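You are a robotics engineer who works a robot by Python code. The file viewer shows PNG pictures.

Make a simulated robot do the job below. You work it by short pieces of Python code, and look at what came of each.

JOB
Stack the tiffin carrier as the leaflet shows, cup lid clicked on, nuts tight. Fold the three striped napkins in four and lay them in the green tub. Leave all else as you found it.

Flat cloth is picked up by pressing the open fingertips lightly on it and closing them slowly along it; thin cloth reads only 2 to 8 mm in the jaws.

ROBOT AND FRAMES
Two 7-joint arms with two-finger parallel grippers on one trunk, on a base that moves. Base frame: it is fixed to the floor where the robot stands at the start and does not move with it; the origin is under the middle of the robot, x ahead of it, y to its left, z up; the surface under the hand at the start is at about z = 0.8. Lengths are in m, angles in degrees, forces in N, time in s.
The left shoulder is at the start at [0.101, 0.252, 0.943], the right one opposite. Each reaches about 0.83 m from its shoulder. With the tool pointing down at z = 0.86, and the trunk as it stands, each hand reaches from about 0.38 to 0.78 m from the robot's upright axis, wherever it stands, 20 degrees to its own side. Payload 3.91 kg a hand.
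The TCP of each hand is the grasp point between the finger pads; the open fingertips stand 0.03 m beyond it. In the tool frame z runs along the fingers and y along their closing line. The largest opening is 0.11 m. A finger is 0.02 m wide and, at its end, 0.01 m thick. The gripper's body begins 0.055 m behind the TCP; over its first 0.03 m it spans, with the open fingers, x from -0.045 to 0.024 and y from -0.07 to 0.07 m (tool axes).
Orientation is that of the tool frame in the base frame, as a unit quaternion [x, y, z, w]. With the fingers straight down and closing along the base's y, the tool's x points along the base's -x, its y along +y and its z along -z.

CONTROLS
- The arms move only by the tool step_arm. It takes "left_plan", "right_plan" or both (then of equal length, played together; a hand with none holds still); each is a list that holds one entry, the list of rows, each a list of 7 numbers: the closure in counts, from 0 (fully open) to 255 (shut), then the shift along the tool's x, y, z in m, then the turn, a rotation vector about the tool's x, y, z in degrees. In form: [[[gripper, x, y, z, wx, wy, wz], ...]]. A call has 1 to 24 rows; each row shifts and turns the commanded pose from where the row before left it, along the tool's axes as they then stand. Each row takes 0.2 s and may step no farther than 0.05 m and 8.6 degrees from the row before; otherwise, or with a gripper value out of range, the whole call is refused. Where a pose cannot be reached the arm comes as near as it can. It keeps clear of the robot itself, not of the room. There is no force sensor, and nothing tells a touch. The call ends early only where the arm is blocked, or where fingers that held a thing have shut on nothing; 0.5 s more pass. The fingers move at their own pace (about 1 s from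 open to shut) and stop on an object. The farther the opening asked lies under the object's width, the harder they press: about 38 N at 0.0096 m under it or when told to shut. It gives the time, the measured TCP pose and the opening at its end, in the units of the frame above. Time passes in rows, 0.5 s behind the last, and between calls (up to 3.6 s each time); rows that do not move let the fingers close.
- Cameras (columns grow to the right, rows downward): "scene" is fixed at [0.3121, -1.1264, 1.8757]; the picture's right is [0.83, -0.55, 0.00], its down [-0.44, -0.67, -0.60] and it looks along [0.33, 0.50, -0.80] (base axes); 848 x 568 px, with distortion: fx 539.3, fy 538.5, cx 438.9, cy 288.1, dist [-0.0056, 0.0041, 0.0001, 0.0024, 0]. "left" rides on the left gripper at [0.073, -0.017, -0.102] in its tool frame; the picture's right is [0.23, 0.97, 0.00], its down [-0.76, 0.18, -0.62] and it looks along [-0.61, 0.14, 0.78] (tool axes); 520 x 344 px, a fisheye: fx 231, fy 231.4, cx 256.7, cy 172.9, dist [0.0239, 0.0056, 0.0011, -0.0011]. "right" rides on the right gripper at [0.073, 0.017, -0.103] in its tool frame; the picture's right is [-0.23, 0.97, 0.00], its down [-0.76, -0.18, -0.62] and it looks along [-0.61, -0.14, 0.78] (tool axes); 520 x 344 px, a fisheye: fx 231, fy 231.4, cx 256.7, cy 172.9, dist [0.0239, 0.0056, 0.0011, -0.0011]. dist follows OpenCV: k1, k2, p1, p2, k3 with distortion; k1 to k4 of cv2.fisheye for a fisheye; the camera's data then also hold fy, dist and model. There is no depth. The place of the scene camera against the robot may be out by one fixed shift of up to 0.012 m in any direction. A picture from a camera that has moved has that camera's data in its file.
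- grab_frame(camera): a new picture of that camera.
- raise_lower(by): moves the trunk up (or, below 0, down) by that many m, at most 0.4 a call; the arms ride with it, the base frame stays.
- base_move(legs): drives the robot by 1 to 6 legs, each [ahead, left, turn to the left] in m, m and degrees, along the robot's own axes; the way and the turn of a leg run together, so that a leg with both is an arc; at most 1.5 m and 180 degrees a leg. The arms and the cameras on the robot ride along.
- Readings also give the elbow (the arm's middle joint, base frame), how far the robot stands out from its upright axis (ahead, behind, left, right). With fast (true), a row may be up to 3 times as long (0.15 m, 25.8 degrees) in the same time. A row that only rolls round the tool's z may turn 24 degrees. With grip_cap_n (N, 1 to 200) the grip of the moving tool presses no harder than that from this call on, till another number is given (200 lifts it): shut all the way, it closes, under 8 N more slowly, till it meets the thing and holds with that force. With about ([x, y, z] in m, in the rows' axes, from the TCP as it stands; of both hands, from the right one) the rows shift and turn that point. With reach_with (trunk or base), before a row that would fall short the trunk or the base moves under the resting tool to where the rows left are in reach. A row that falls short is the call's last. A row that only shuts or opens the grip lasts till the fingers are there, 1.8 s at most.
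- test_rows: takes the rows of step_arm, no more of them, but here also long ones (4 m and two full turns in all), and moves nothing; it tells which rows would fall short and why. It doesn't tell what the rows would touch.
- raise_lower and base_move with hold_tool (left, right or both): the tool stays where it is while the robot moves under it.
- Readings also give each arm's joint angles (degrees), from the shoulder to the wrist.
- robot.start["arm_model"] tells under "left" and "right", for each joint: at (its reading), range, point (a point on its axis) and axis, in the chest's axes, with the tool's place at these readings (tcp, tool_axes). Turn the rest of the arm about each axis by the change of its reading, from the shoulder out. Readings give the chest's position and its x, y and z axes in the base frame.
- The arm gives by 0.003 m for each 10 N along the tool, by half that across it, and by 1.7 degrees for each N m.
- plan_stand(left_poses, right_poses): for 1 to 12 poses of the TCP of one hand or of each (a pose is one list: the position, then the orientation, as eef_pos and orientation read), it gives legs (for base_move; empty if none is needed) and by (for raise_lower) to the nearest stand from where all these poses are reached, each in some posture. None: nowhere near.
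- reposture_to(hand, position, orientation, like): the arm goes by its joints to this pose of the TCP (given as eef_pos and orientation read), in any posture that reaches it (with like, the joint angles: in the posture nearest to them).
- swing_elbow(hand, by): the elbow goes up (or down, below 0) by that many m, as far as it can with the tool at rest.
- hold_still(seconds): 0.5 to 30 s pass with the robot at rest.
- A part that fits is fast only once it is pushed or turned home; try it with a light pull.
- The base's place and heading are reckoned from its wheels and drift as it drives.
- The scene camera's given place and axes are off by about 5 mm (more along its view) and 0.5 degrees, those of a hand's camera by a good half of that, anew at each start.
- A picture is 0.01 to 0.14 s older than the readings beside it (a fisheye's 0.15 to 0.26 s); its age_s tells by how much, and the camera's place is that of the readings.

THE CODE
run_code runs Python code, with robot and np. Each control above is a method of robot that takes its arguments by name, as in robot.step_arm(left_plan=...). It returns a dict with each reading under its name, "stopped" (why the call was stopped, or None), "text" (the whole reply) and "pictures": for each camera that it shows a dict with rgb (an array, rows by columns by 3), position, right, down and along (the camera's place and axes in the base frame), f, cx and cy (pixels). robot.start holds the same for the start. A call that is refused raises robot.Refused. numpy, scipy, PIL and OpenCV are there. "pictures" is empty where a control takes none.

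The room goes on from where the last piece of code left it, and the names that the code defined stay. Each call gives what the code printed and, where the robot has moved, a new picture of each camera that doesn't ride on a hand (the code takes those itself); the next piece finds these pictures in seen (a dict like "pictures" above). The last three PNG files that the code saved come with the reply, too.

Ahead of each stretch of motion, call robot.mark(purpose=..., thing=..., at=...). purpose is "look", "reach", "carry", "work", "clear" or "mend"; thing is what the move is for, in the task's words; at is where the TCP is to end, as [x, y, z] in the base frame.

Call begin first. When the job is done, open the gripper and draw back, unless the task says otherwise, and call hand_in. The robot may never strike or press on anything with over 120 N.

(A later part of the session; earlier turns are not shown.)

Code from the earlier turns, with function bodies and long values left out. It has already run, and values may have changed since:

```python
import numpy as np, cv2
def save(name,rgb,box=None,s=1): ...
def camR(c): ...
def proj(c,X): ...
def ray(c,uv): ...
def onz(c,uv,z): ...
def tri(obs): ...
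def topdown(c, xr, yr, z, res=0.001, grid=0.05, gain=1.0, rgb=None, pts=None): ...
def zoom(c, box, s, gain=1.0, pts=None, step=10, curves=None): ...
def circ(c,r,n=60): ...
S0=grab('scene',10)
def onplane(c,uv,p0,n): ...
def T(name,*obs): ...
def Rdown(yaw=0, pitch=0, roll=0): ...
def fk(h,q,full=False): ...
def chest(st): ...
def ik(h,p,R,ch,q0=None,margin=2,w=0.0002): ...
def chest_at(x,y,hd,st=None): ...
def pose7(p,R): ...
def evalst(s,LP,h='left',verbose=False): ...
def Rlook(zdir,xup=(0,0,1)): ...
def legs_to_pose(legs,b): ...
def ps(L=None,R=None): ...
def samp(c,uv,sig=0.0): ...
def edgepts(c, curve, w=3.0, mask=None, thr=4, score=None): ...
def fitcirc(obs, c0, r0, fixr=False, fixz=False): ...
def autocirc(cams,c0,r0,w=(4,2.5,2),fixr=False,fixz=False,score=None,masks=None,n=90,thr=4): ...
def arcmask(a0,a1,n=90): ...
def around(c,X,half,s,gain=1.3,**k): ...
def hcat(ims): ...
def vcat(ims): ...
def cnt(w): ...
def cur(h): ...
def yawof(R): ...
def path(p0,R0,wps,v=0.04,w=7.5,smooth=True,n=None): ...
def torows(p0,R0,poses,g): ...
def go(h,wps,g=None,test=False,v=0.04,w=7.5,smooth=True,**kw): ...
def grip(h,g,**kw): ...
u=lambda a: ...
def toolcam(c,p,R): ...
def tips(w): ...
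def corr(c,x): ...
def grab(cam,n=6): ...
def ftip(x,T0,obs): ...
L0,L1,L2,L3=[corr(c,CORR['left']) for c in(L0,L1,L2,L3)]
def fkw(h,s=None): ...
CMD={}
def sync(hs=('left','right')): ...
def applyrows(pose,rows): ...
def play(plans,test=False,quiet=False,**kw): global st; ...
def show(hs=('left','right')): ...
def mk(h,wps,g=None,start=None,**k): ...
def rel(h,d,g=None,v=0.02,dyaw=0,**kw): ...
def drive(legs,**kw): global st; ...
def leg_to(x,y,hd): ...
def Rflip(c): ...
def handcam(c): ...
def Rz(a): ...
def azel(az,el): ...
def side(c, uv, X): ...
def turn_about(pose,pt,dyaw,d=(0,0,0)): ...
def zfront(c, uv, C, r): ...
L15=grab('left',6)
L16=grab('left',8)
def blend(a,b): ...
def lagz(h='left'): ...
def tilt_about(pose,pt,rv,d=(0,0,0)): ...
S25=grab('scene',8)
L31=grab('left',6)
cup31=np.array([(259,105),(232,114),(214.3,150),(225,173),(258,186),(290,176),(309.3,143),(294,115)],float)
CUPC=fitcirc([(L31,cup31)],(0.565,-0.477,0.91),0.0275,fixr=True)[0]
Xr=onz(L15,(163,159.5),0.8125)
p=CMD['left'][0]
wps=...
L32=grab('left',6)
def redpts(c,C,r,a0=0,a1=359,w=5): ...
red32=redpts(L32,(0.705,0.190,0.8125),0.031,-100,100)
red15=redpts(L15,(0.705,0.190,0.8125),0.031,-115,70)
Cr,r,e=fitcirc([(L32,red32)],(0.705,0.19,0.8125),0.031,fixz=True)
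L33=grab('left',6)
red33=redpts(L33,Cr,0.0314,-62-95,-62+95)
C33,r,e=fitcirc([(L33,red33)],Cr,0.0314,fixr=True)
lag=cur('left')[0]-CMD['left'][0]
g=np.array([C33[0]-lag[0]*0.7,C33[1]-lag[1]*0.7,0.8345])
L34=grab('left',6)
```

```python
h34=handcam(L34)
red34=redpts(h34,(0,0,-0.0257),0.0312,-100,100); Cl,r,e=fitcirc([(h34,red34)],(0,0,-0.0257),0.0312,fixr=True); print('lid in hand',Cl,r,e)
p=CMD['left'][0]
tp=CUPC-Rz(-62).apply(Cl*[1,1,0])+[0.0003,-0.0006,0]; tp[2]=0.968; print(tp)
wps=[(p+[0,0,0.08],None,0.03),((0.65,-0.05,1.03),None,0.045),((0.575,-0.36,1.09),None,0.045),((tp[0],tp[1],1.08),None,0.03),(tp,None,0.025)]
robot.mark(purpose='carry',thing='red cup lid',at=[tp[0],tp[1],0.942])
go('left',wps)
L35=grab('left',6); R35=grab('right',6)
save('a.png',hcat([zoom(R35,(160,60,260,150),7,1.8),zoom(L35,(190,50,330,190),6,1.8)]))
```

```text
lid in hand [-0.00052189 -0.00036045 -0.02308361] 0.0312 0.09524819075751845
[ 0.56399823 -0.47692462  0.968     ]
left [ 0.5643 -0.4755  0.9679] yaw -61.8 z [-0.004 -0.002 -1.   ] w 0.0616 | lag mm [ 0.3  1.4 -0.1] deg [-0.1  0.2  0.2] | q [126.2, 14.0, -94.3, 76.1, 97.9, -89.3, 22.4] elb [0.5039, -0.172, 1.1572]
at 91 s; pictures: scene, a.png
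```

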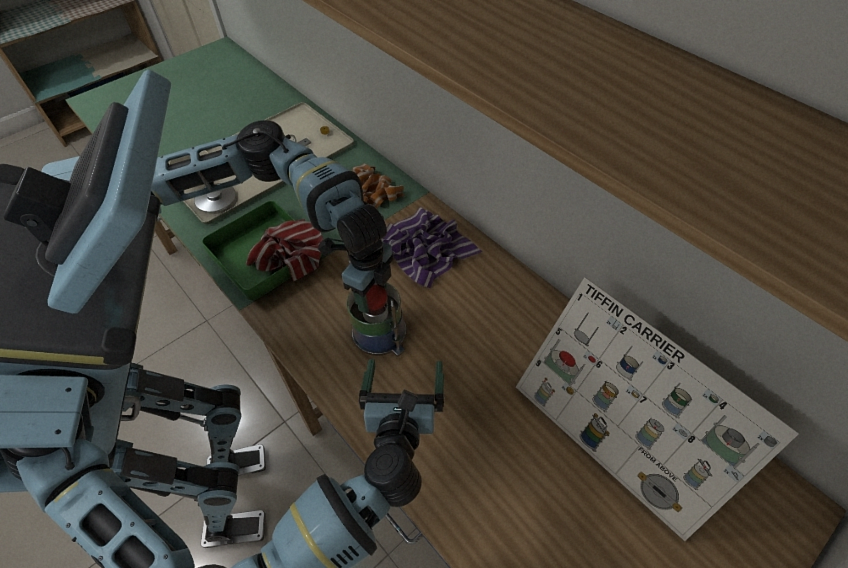

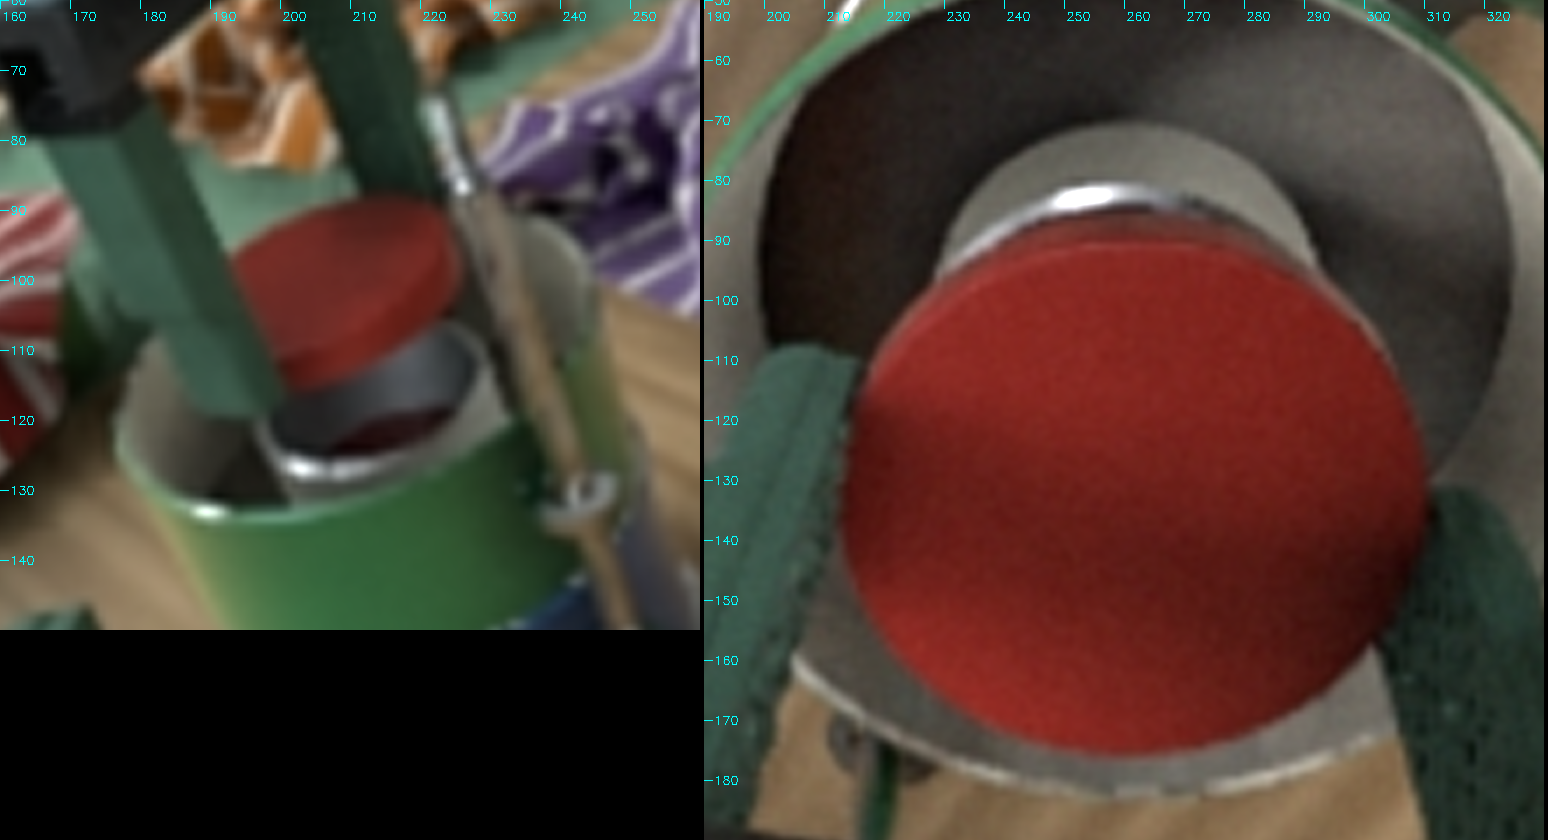

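```python
cr35=edgepts(L35,circ(CUPC,0.0275,120),2.5,arcmask(118-60,118+60,120),3)
cb35=edgepts(L35,circ([CUPC[0],CUPC[1],0.8795],0.0272,120),3,arcmask(118-70,118+70,120),3,lambda v:v.mean(-1))
print('cup bottom',fitcirc([(L35,cb35)],[CUPC[0],CUPC[1],0.8795],0.0272,fixz=True))
cb31=edgepts(L31,circ([CUPC[0],CUPC[1],0.8795],0.0272,120),3,arcmask(118-70,118+70,120),3,lambda v:v.mean(-1))
print('cup bottom31',fitcirc([(L31,cb31)],[CUPC[0],CUPC[1],0.8795],0.0272,fixz=True))
print('cup rim',fitcirc([(L35,np.array([(259,80.3),(245,82.7),(232,91.3),(273,83)],float))],CUPC,0.0275,fixz=True,fixr=True))
pL,RL=cur('left'); Cw=pL+Rz(yawof(RL)).apply(Cl)
red35=redpts(L35,Cw,0.0312,-62-100,-62+100); print('lid',fitcirc([(L35,red35)],Cw,0.0312,fixr=True))
save('a.png',zoom(L35,(190,50,330,190),7,1.8,curves=[circ(CUPC,0.0275),circ([CUPC[0],CUPC[1],0.8795],0.0272),circ(Cw,0.0312),circ(Cw-[0,0,0.009],0.0312)]))
```

```text
cup bottom (array([ 0.56471879, -0.47607325,  0.8795    ]), np.float64(0.028615440415218674), 0.06798711982049452)
cup bottom31 (array([ 0.56515393, -0.47812558,  0.8795    ]), np.float64(0.029267240157606785), 0.07847856232523359)
cup rim (array([ 0.56231165, -0.47551904,  0.91307472]), 0.0275, 0.08072321334778546)
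lid (array([ 0.56428893, -0.47578502,  0.94353555]), 0.0312, 0.16204070542434074)
at 91 s; pictures: a.png
```

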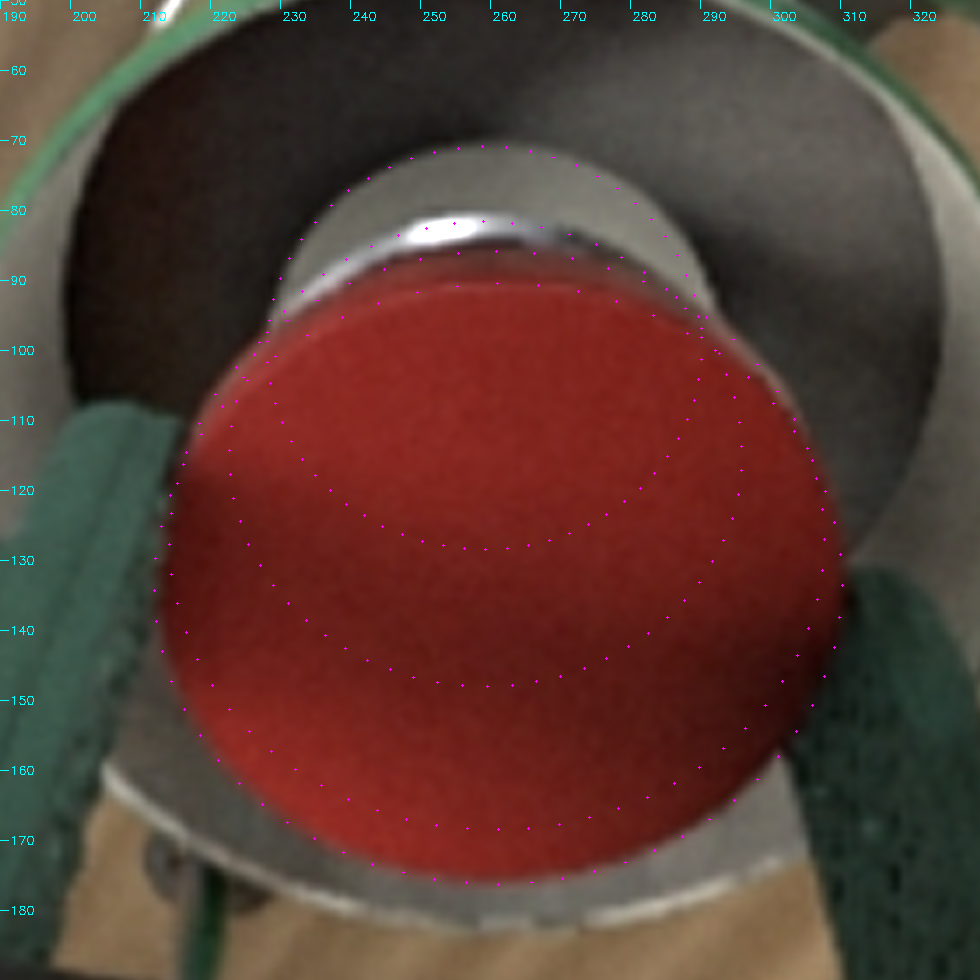

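```python
p=CMD['left'][0]+[-0.0008,-0.0002,0]
robot.mark(purpose='work',thing='red cup lid',at=[p[0],p[1],0.938])
go('left',[((p[0],p[1],0.953),None,0.008),((p[0],p[1],0.9395),None,0.004)])
L36=grab('left',6); R36=grab('right',6)
save('a.png',hcat([zoom(R36,(160,60,260,150),7,1.8),zoom(L36,(190,50,330,190),6,1.8)]))
```

```text
left [ 0.5639 -0.4761  0.9435] yaw -61.8 z [ 0.004 -0.005 -1.   ] w 0.0616 | lag mm [0.7 1.  4. ] deg [-0.3 -0.2  0.2] | q [123.8, 14.1, -95.0, 76.7, 95.6, -87.2, 22.9] elb [0.5058, -0.1719, 1.143]
at 93 s; pictures: scene, a.png
```

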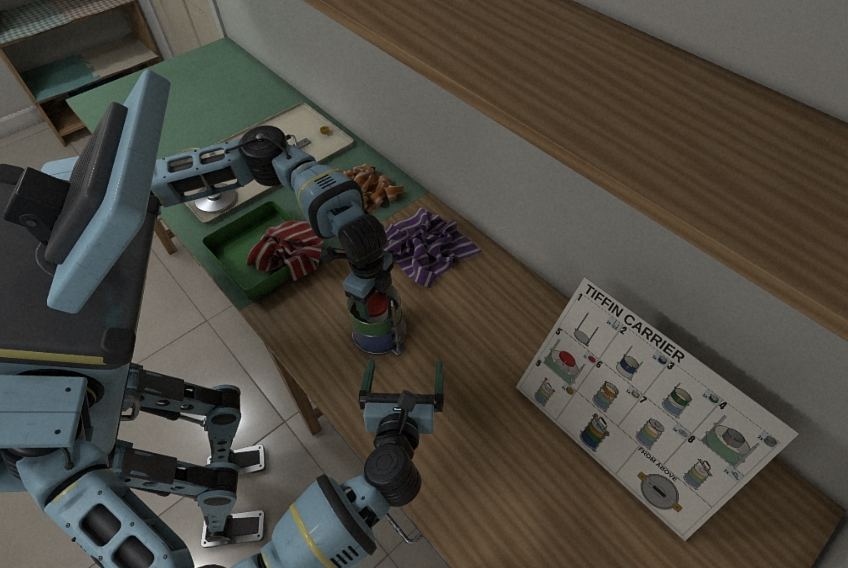

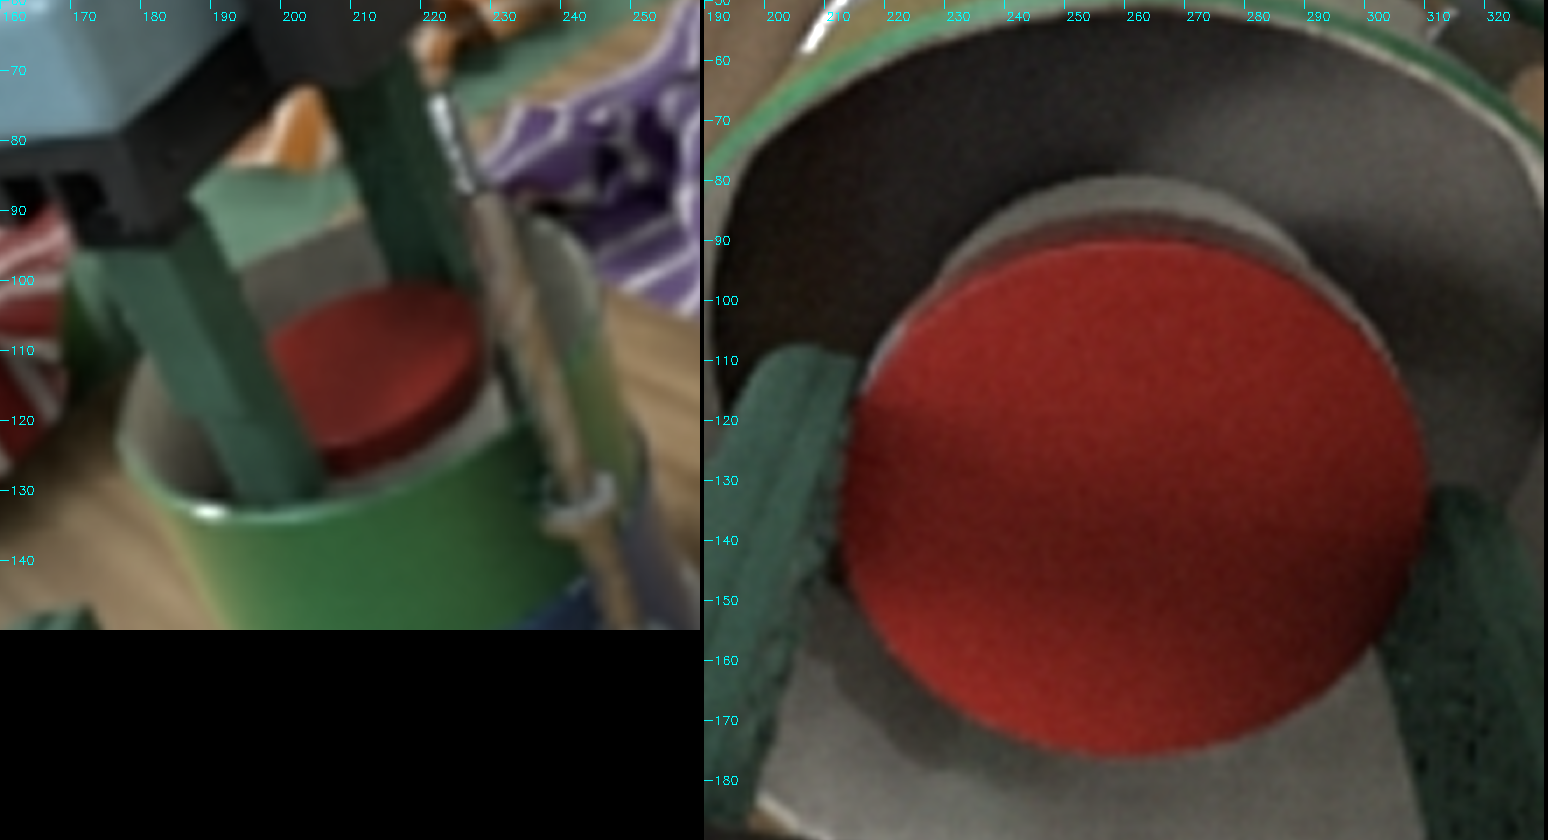

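```python
rel('left',(0,0,-0.007),v=0.003)
L37=grab('left',6); R37=grab('right',6)
save('a.png',hcat([zoom(R37,(160,60,260,150),7,1.8),zoom(L37,(190,50,330,190),6,1.8)]))
```

```text
left [ 0.5636 -0.4772  0.9392] yaw -61.8 z [ 0.002 -0.001 -1.   ] w 0.0616 | lag mm [ 0.4 -0.1  6.7] deg [-0.1 -0.1  0.2] | q [124.0, 13.7, -96.3, 76.3, 96.3, -86.4, 22.7] elb [0.5051, -0.1739, 1.1441]
at 94 s; pictures: scene, a.png
```

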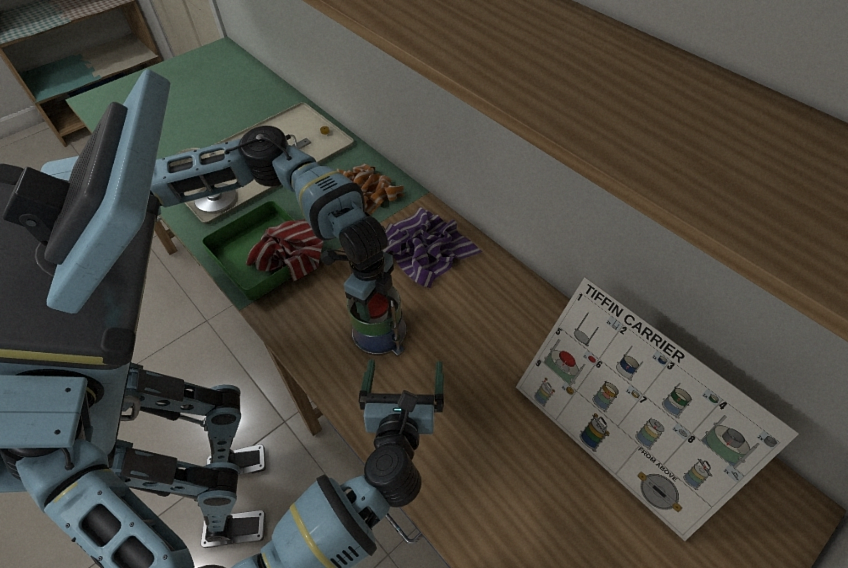

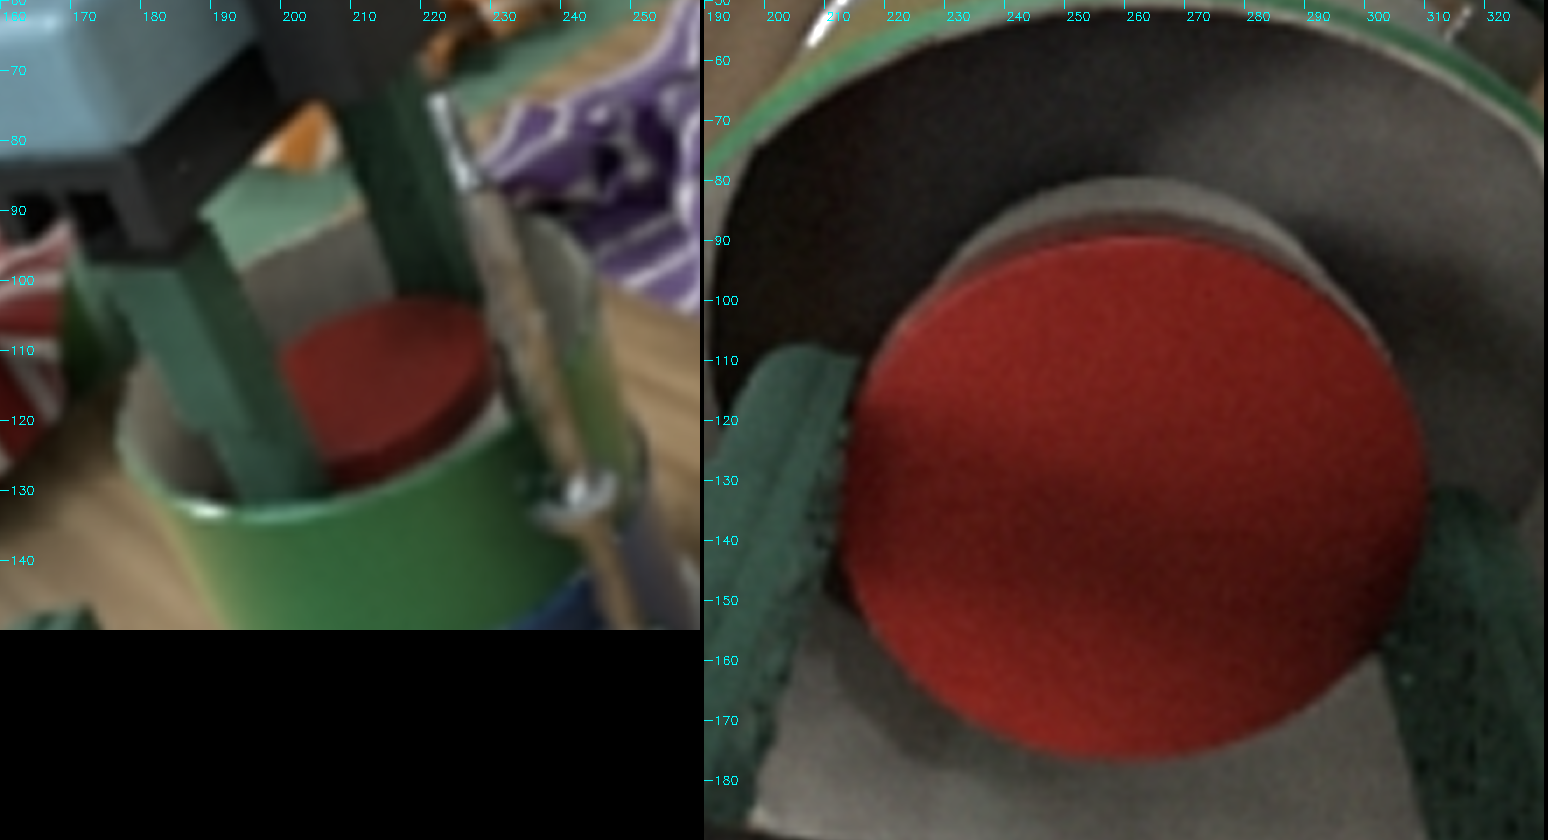

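```python
p=CMD['left'][0]
robot.mark(purpose='work',thing='red cup lid',at=[p[0],p[1],0.95])
go('left',[((p[0],p[1],0.950),None)],v=0.006)
L38=grab('left',6); R38=grab('right',6)
save('a.png',hcat([zoom(R38,(160,60,260,150),7,1.8),zoom(L38,(190,50,330,190),6,1.8)]))
```

```text
left [ 0.5633 -0.4759  0.9506] yaw -61.8 z [-0.003 -0.001 -1.   ] w 0.0612 | lag mm [0.1 1.2 0.6] deg [-0.   0.2  0.2] | q [124.8, 14.0, -95.4, 76.5, 97.0, -87.6, 22.7] elb [0.5049, -0.173, 1.149]
at 95 s; pictures: scene, a.png
```

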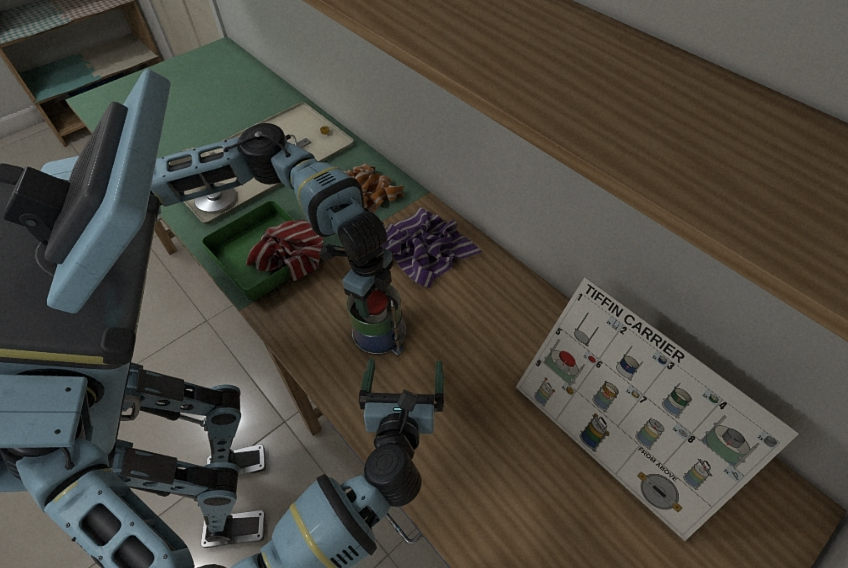

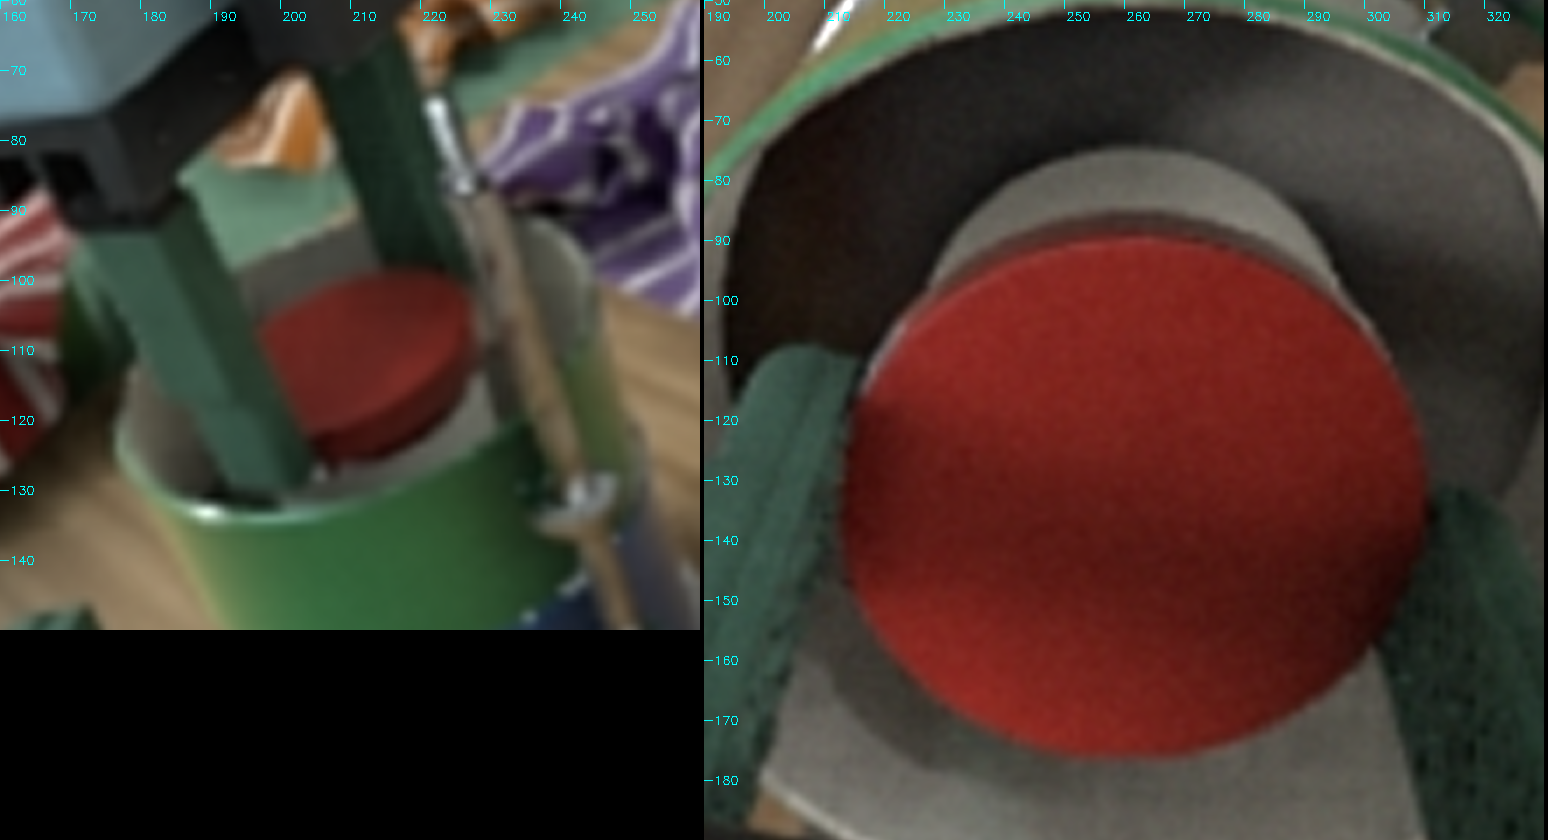

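```python
def cupbot(c):
    pts=edgepts(c,circ([CUPC[0],CUPC[1],0.8795],0.0272,120),4,arcmask(118-55,118+55,120),3,lambda v:v.mean(-1))
    return fitcirc([(c,pts)],[CUPC[0],CUPC[1],0.8795],0.0275,fixz=True,fixr=True)[0].round(4)
def lidc(c):
    pL,RL=c['tcp']; Cw=pL+Rz(yawof(RL)).apply(Cl); return fitcirc([(c,redpts(c,Cw,0.0312,-62-100,-62+100))],Cw,0.0312,fixr=True)[0].round(4)
print('31',cupbot(L31))
for n,c in [(35,L35),(36,L36),(37,L37),(38,L38)]: print(n,cupbot(c),lidc(c))
```

```text
31 [ 0.5642 -0.4764  0.8795]
35 [ 0.5641 -0.475   0.8795] [ 0.5643 -0.4758  0.9435]
36 [ 0.5648 -0.4767  0.8795] [ 0.5643 -0.477   0.9195]
37 [ 0.5638 -0.4764  0.8795] [ 0.5638 -0.4781  0.9151]
38 [ 0.563  -0.4744  0.8795] [ 0.5633 -0.4768  0.9263]
at 95 s; pictures: none, as the robot has not moved
```

```python
p=CMD['left'][0]+[-0.0002,0.0003,0]
robot.mark(purpose='work',thing='red cup lid',at=[p[0],p[1],0.937])
go('left',[((p[0],p[1],0.936),None,0.005)])
L39=grab('left',4)
go('left',[((p[0],p[1],0.925),None,0.004)])
L40=grab('left',6); R40=grab('right',6)
for n,c in [(39,L39),(40,L40)]: print(n,cupbot(c),lidc(c))
save('a.png',hcat([zoom(R40,(160,60,260,150),7,1.8),zoom(L40,(190,50,330,190),6,1.8)]))
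```

```text
left [ 0.563  -0.476   0.9393] yaw -61.8 z [-0.002  0.001 -1.   ] w 0.0612 | lag mm [0.  0.8 3.3] deg [0.1 0.1 0.2] | q [123.7, 13.8, -95.7, 76.3, 96.1, -86.9, 22.7] elb [0.505, -0.174, 1.1429]
left [ 0.5631 -0.4763  0.9375] yaw -61.8 z [ 0.002 -0.001 -1.   ] w 0.0616 | lag mm [ 0.1  0.5 12.5] deg [-0.1 -0.1  0.2] | q [123.3, 13.8, -95.7, 76.2, 95.6, -86.7, 22.7] elb [0.5049, -0.1739, 1.1411]
39 [ 0.5625 -0.4747  0.8795] [ 0.5633 -0.4769  0.9152]
40 [ 0.5628 -0.4751  0.8795] [ 0.5632 -0.4769  0.9135]
at 97 s; pictures: scene, a.png
```

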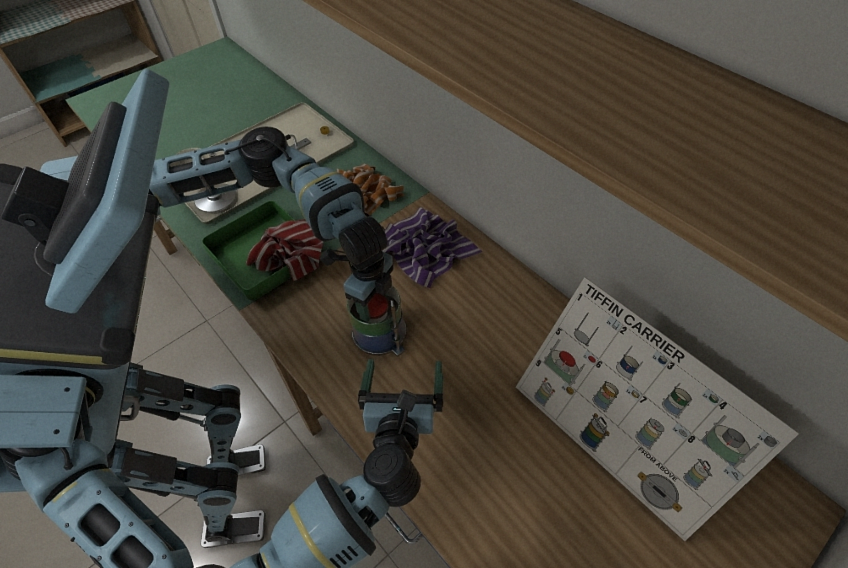

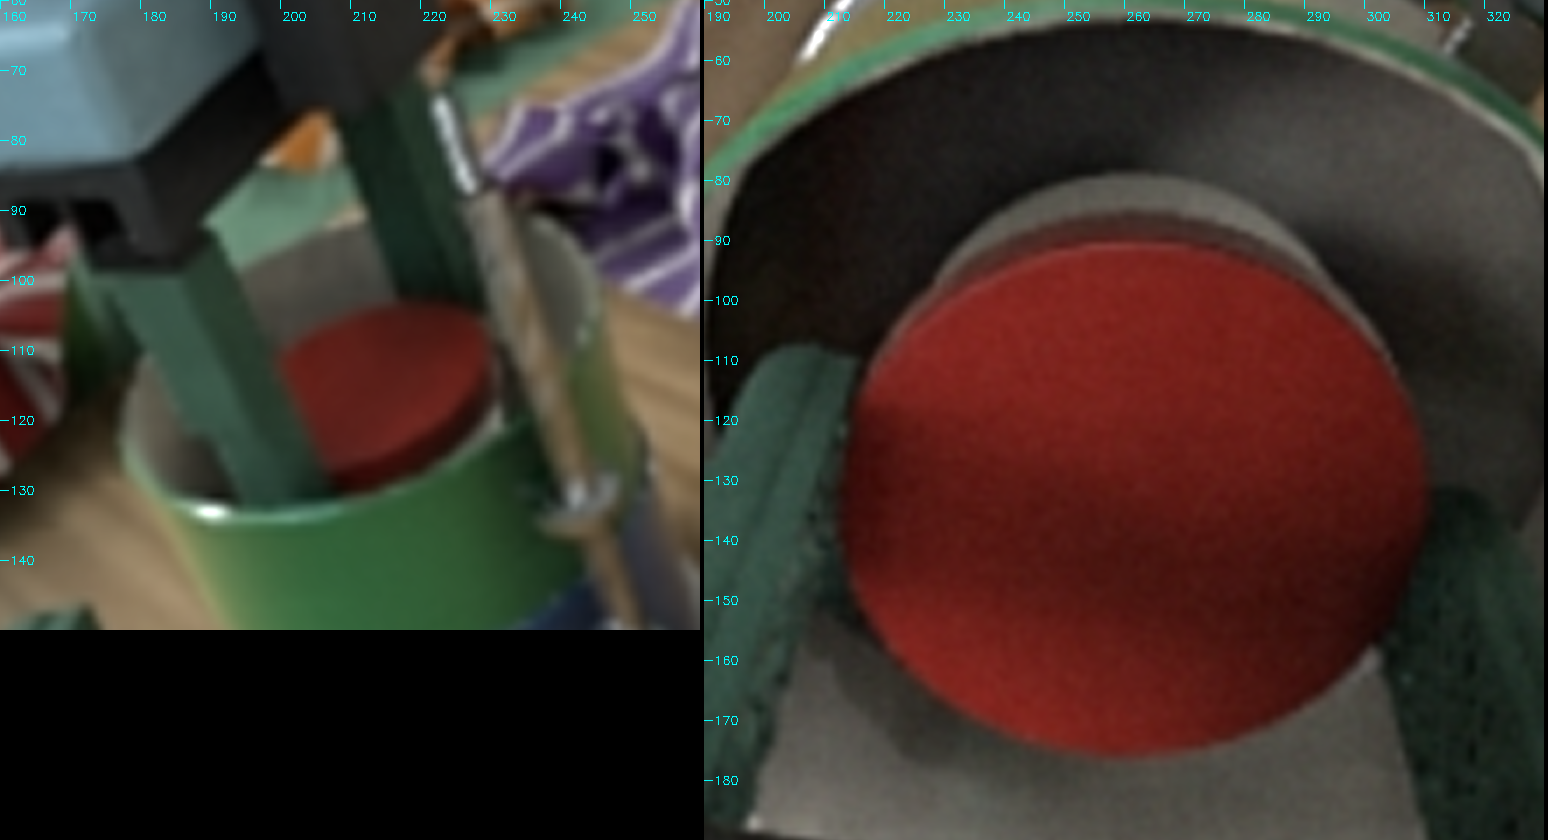

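```python
p=CMD['left'][0]
robot.mark(purpose='work',thing='red cup lid',at=[p[0],p[1],0.947])
go('left',[((p[0],p[1],0.947),None)],v=0.008)
L41=grab('left',6); R41=grab('right',6)
print(cupbot(L41),lidc(L41))
save('a.png',hcat([zoom(R41,(160,60,260,150),7,1.8),zoom(L41,(190,50,330,190),6,1.8)]))
```

```text
left [ 0.5626 -0.4755  0.9476] yaw -61.8 z [-0.003 -0.001 -1.   ] w 0.0612 | lag mm [-0.4  1.3  0.6] deg [-0.   0.2  0.2] | q [124.1, 14.1, -94.7, 76.7, 96.1, -87.8, 22.9] elb [0.5061, -0.172, 1.1449]
[ 0.5639 -0.4759  0.8795] [ 0.562  -0.4753  0.9236]
at 98 s; pictures: scene, a.png
```

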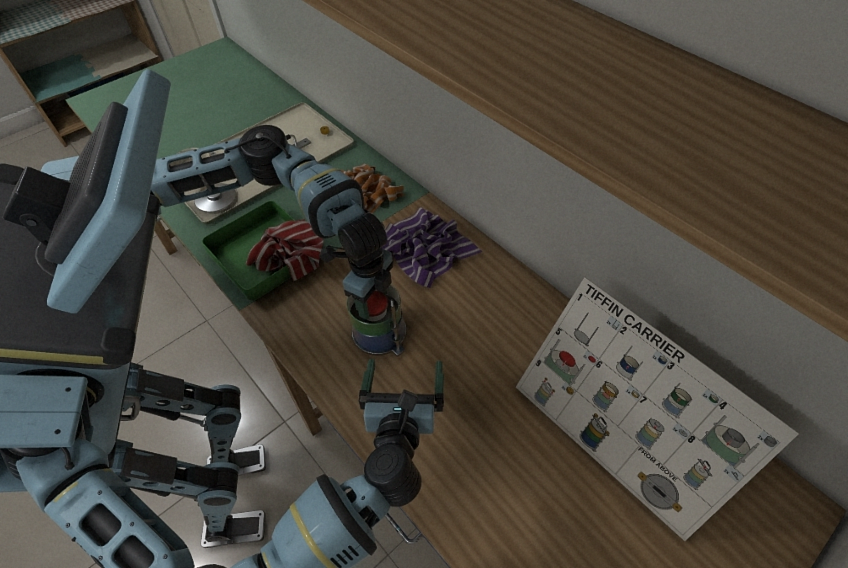

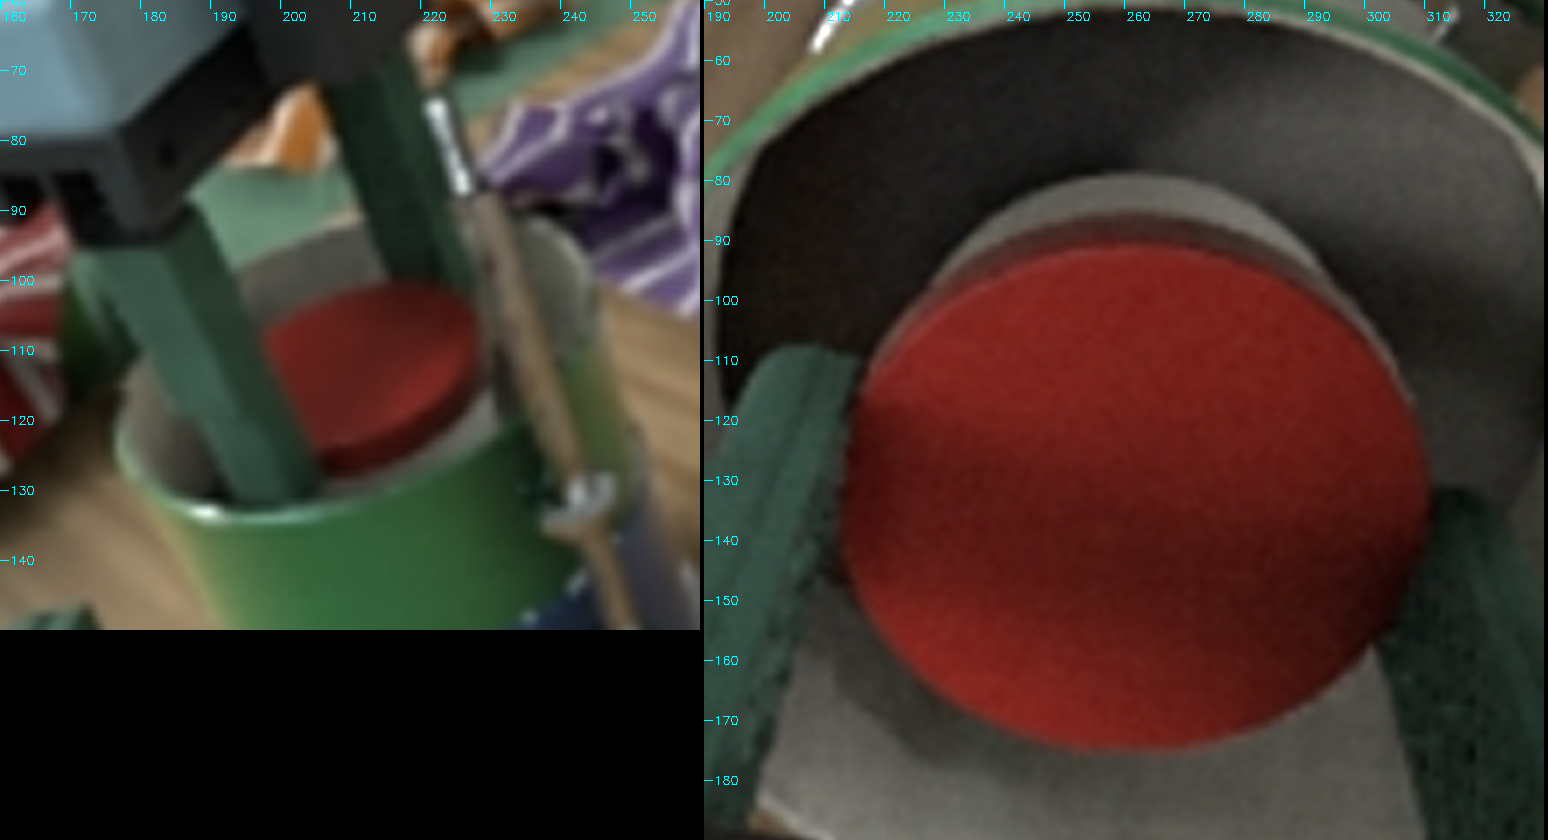

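```python
p=CMD['left'][0]+[0.001,0.0002,0]
robot.mark(purpose='carry',thing='cup',at=[p[0],p[1],0.937])
go('left',[((p[0],p[1],0.9362),None)],v=0.006)
robot.mark(purpose='clear',thing='cup',at=[p[0],p[1],1.07])
play({'left':[[cnt(0.071),0,0,0,0,0,0]]})
L42=grab('left',6)
# yellow tin from earlier pictures
Ey=T('yellow ear',(L16,(413.5,7.5)),(L15,(361,4.5)))
print(onz(L16,(413.5,7.5),0.829),onz(L15,(361,4.5),0.829),onz(L0,(281.3,43),0.829),onz(L0,(271.5,70.7),0.841))
print(autocirc([S0],(0.39,0.315,0.843),0.057,fixz=True,w=(3,2,1.5)),autocirc([S25],(0.566,-0.475,0.926),0.057,fixz=True,w=(3,2,1.5)))
save('a.png',zoom(L42,(190,50,330,190),6,1.8))
```

```text
left [ 0.564  -0.4753  0.9383] yaw -61.8 z [-0.001 -0.002 -1.   ] w 0.0612 | lag mm [0.  1.3 2.1] deg [-0.1  0.1  0.2] | q [124.3, 14.0, -96.6, 76.5, 96.7, -86.3, 22.7] elb [0.506, -0.173, 1.1452]
left [ 0.5639 -0.4755  0.936 ] yaw -61.8 z [-0.002  0.001 -1.   ] w 0.0714 | lag mm [-0.1  1.1 -0.2] deg [0.1 0.1 0.2] | q [124.1, 14.0, -96.6, 76.6, 96.6, -86.1, 22.7] elb [0.506, -0.173, 1.1439]
yellow ear [0.4481 0.3303 0.816 ] [array([0. , 1.6]), array([-0.1, -1. ])]
[0.4522475  0.32218883 0.829     ] [0.45206637 0.3261562  0.829     ] [0.45336972 0.32301031 0.829     ] [0.4894731  0.31892125 0.841     ]
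(array([0.3916458 , 0.32283673, 0.843     ]), np.float64(0.056248475576099334), 0.4081963908446583) (array([ 0.56989589, -0.47744918,  0.926     ]), np.float64(0.057628495943597514), 0.3335486707799513)
at 100 s; pictures: scene, a.png
```

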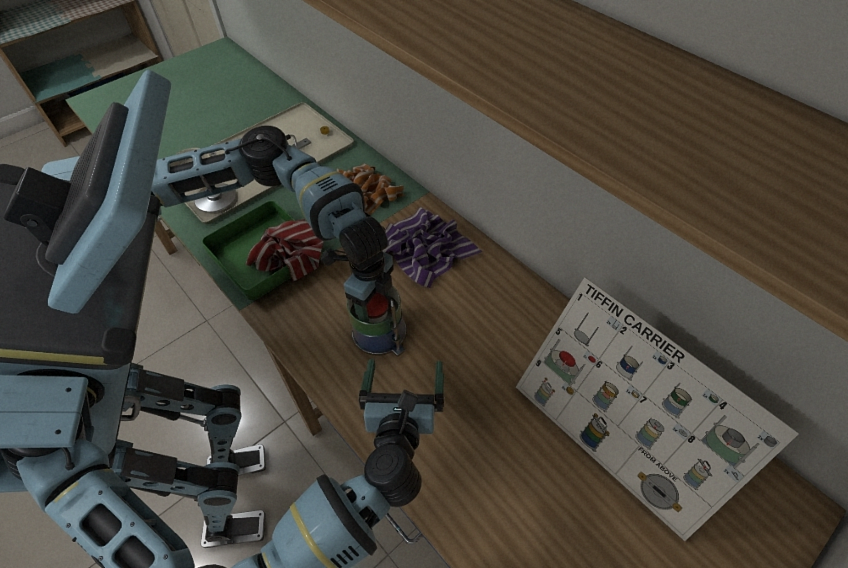

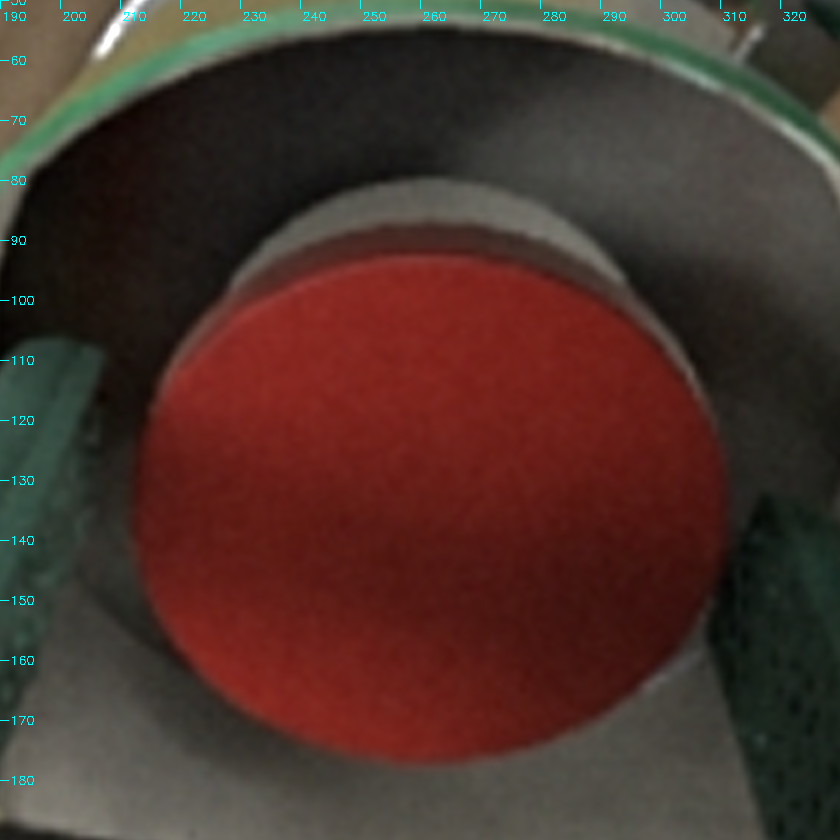

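```python
p=CMD['left'][0]
g=np.array([0.3926,0.256,0.925])
wps=[((p[0],p[1],1.075),None),((0.565,-0.36,1.085),Rdown(-55)),((0.53,0.0,1.02),Rdown(-15),0.048),(g+[0.02,-0.02,0.03],Rdown(9),0.045),(g,None,0.025)]
gs=[cnt(0.071)]*4+[cnt(0.026)]
if go('left',wps,gs,test=True):
    robot.mark(purpose='reach',thing='yellow tin',at=g.tolist())
    go('left',wps,gs)
L43=grab('left',6); R43=grab('right',6)
save('a.png',zoom(L43,(100,0,520,260),3.5,1.3,curves=[circ((0.3835,0.3135,0.843),0.0579)],step=20))
```

```text
24 rows: every row is in reach
left [0.3935 0.2577 0.9245] yaw 8.9 z [-0.002  0.002 -1.   ] w 0.0258 | lag mm [ 0.9  1.7 -0.5] deg [ 0.1  0.1 -0.1] | q [122.0, 134.2, -91.0, 111.4, 88.2, -92.3, 8.7] elb [0.0869, 0.2261, 1.1029]
at 105 s; pictures: scene, a.png
```

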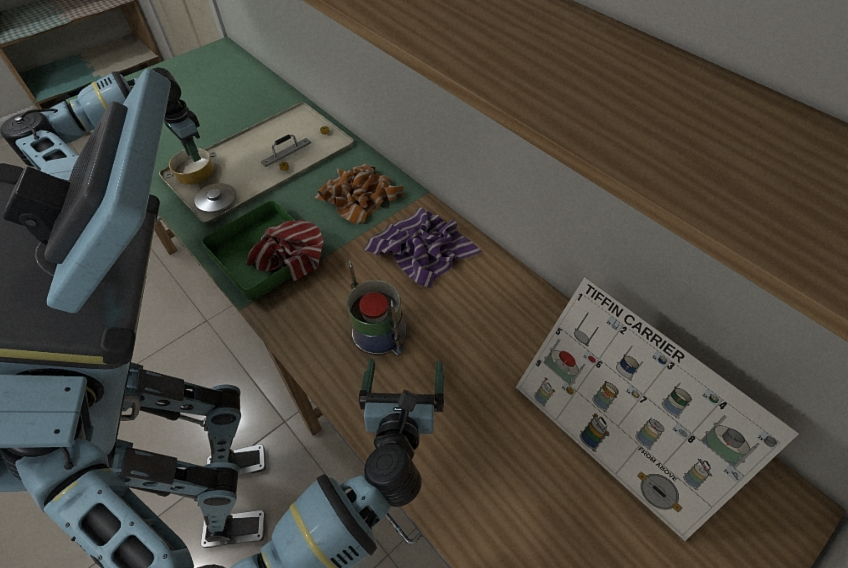

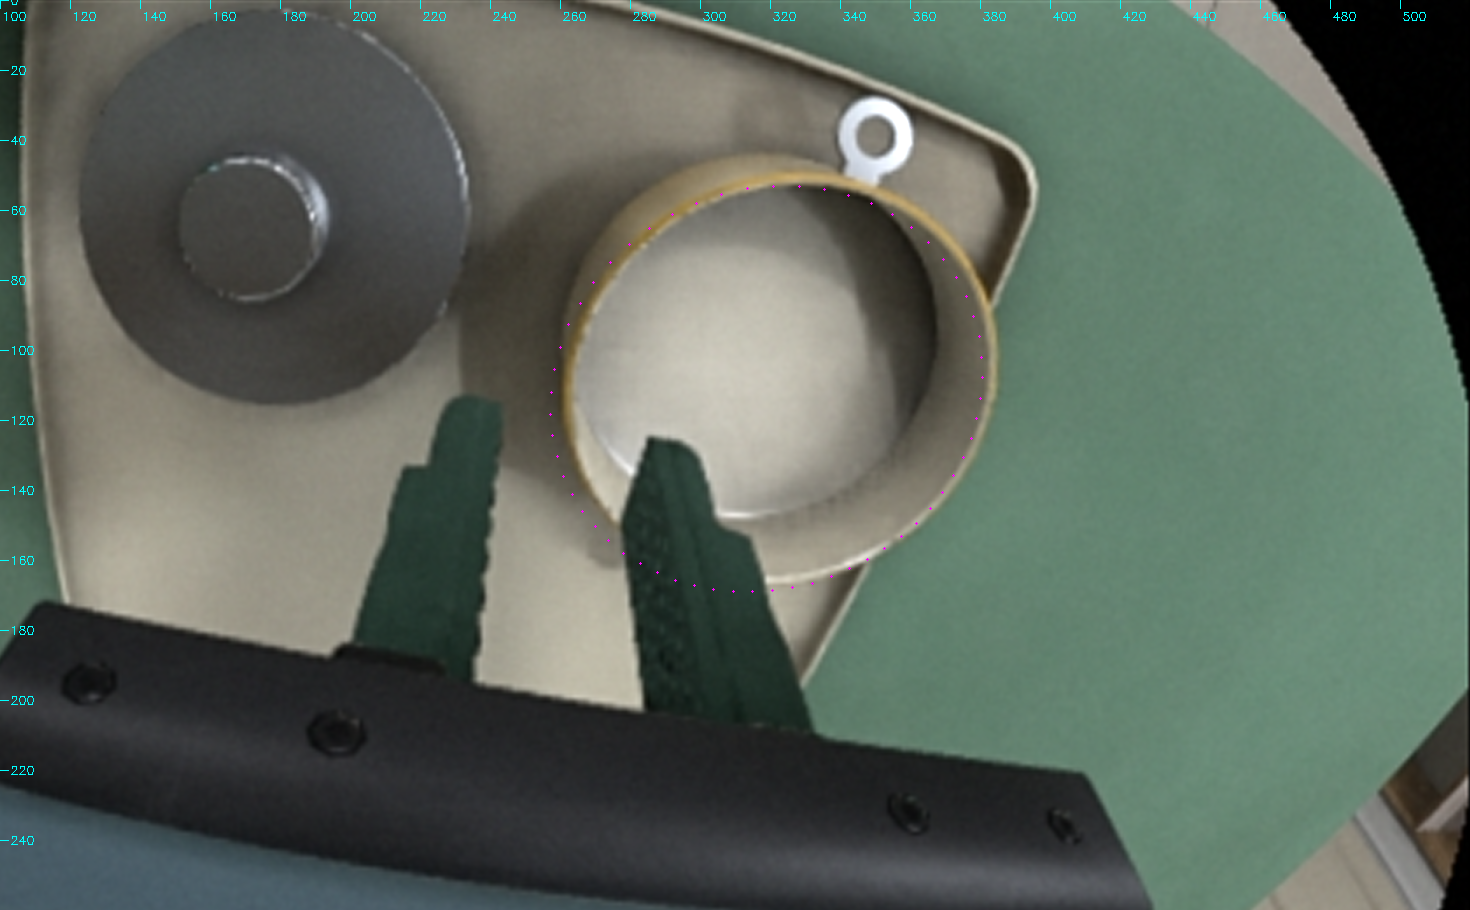

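```python
rim43=np.array([(326,48.7),(300,56),(280,70),(266,90),(260.7,110),(265,133),(276,149),(335,165),(357,154.5),(376,133),(385,104),(379,79),(360,58)],float)
C,r,e=fitcirc([(L43,rim43)],(0.383,0.316,0.843),0.058,fixr=True); print(C,r,e)
E=onz(L43,(350,39),C[2]-0.012); print(E,np.linalg.norm((E-C)[:2]),np.degrees(np.arctan2(*(C-E)[1::-1])))
lag=cur('left')[0]-CMD['left'][0]
g=C-0.0578*u(99.0)+[-0.0016,-0.002,0]-lag*[0.7,0.7,0]; g[2]=0.8485; print(g)
robot.mark(purpose='reach',thing='yellow tin',at=g.tolist())
go('left',[(g+[0,0,0.04],None),(g,None,0.018)],cnt(0.024),v=0.03)
L44=grab('left',8)
save('a.png',zoom(L44,(200,0,520,230),4.5,1.5,curves=[circ(C+[-0.0016,-0.002,0],0.058)],step=20))
```

```text
[0.37903203 0.31551014 0.84341284] 0.058 0.21506834746384734
[0.31071517 0.30502374 0.83141284] 0.06911697754627374 8.72658818808797
[0.38584394 0.25523175 0.8485    ]
left [0.387  0.2565 0.8483] yaw 9.1 z [ 0.  0. -1.] w 0.0232 | lag mm [ 1.2  1.3 -0.2] deg [0.  0.  0.1] | q [125.1, 135.1, -104.5, 110.7, 82.1, -82.4, 8.3] elb [0.0829, 0.223, 1.0829]
at 107 s; pictures: scene, a.png
```

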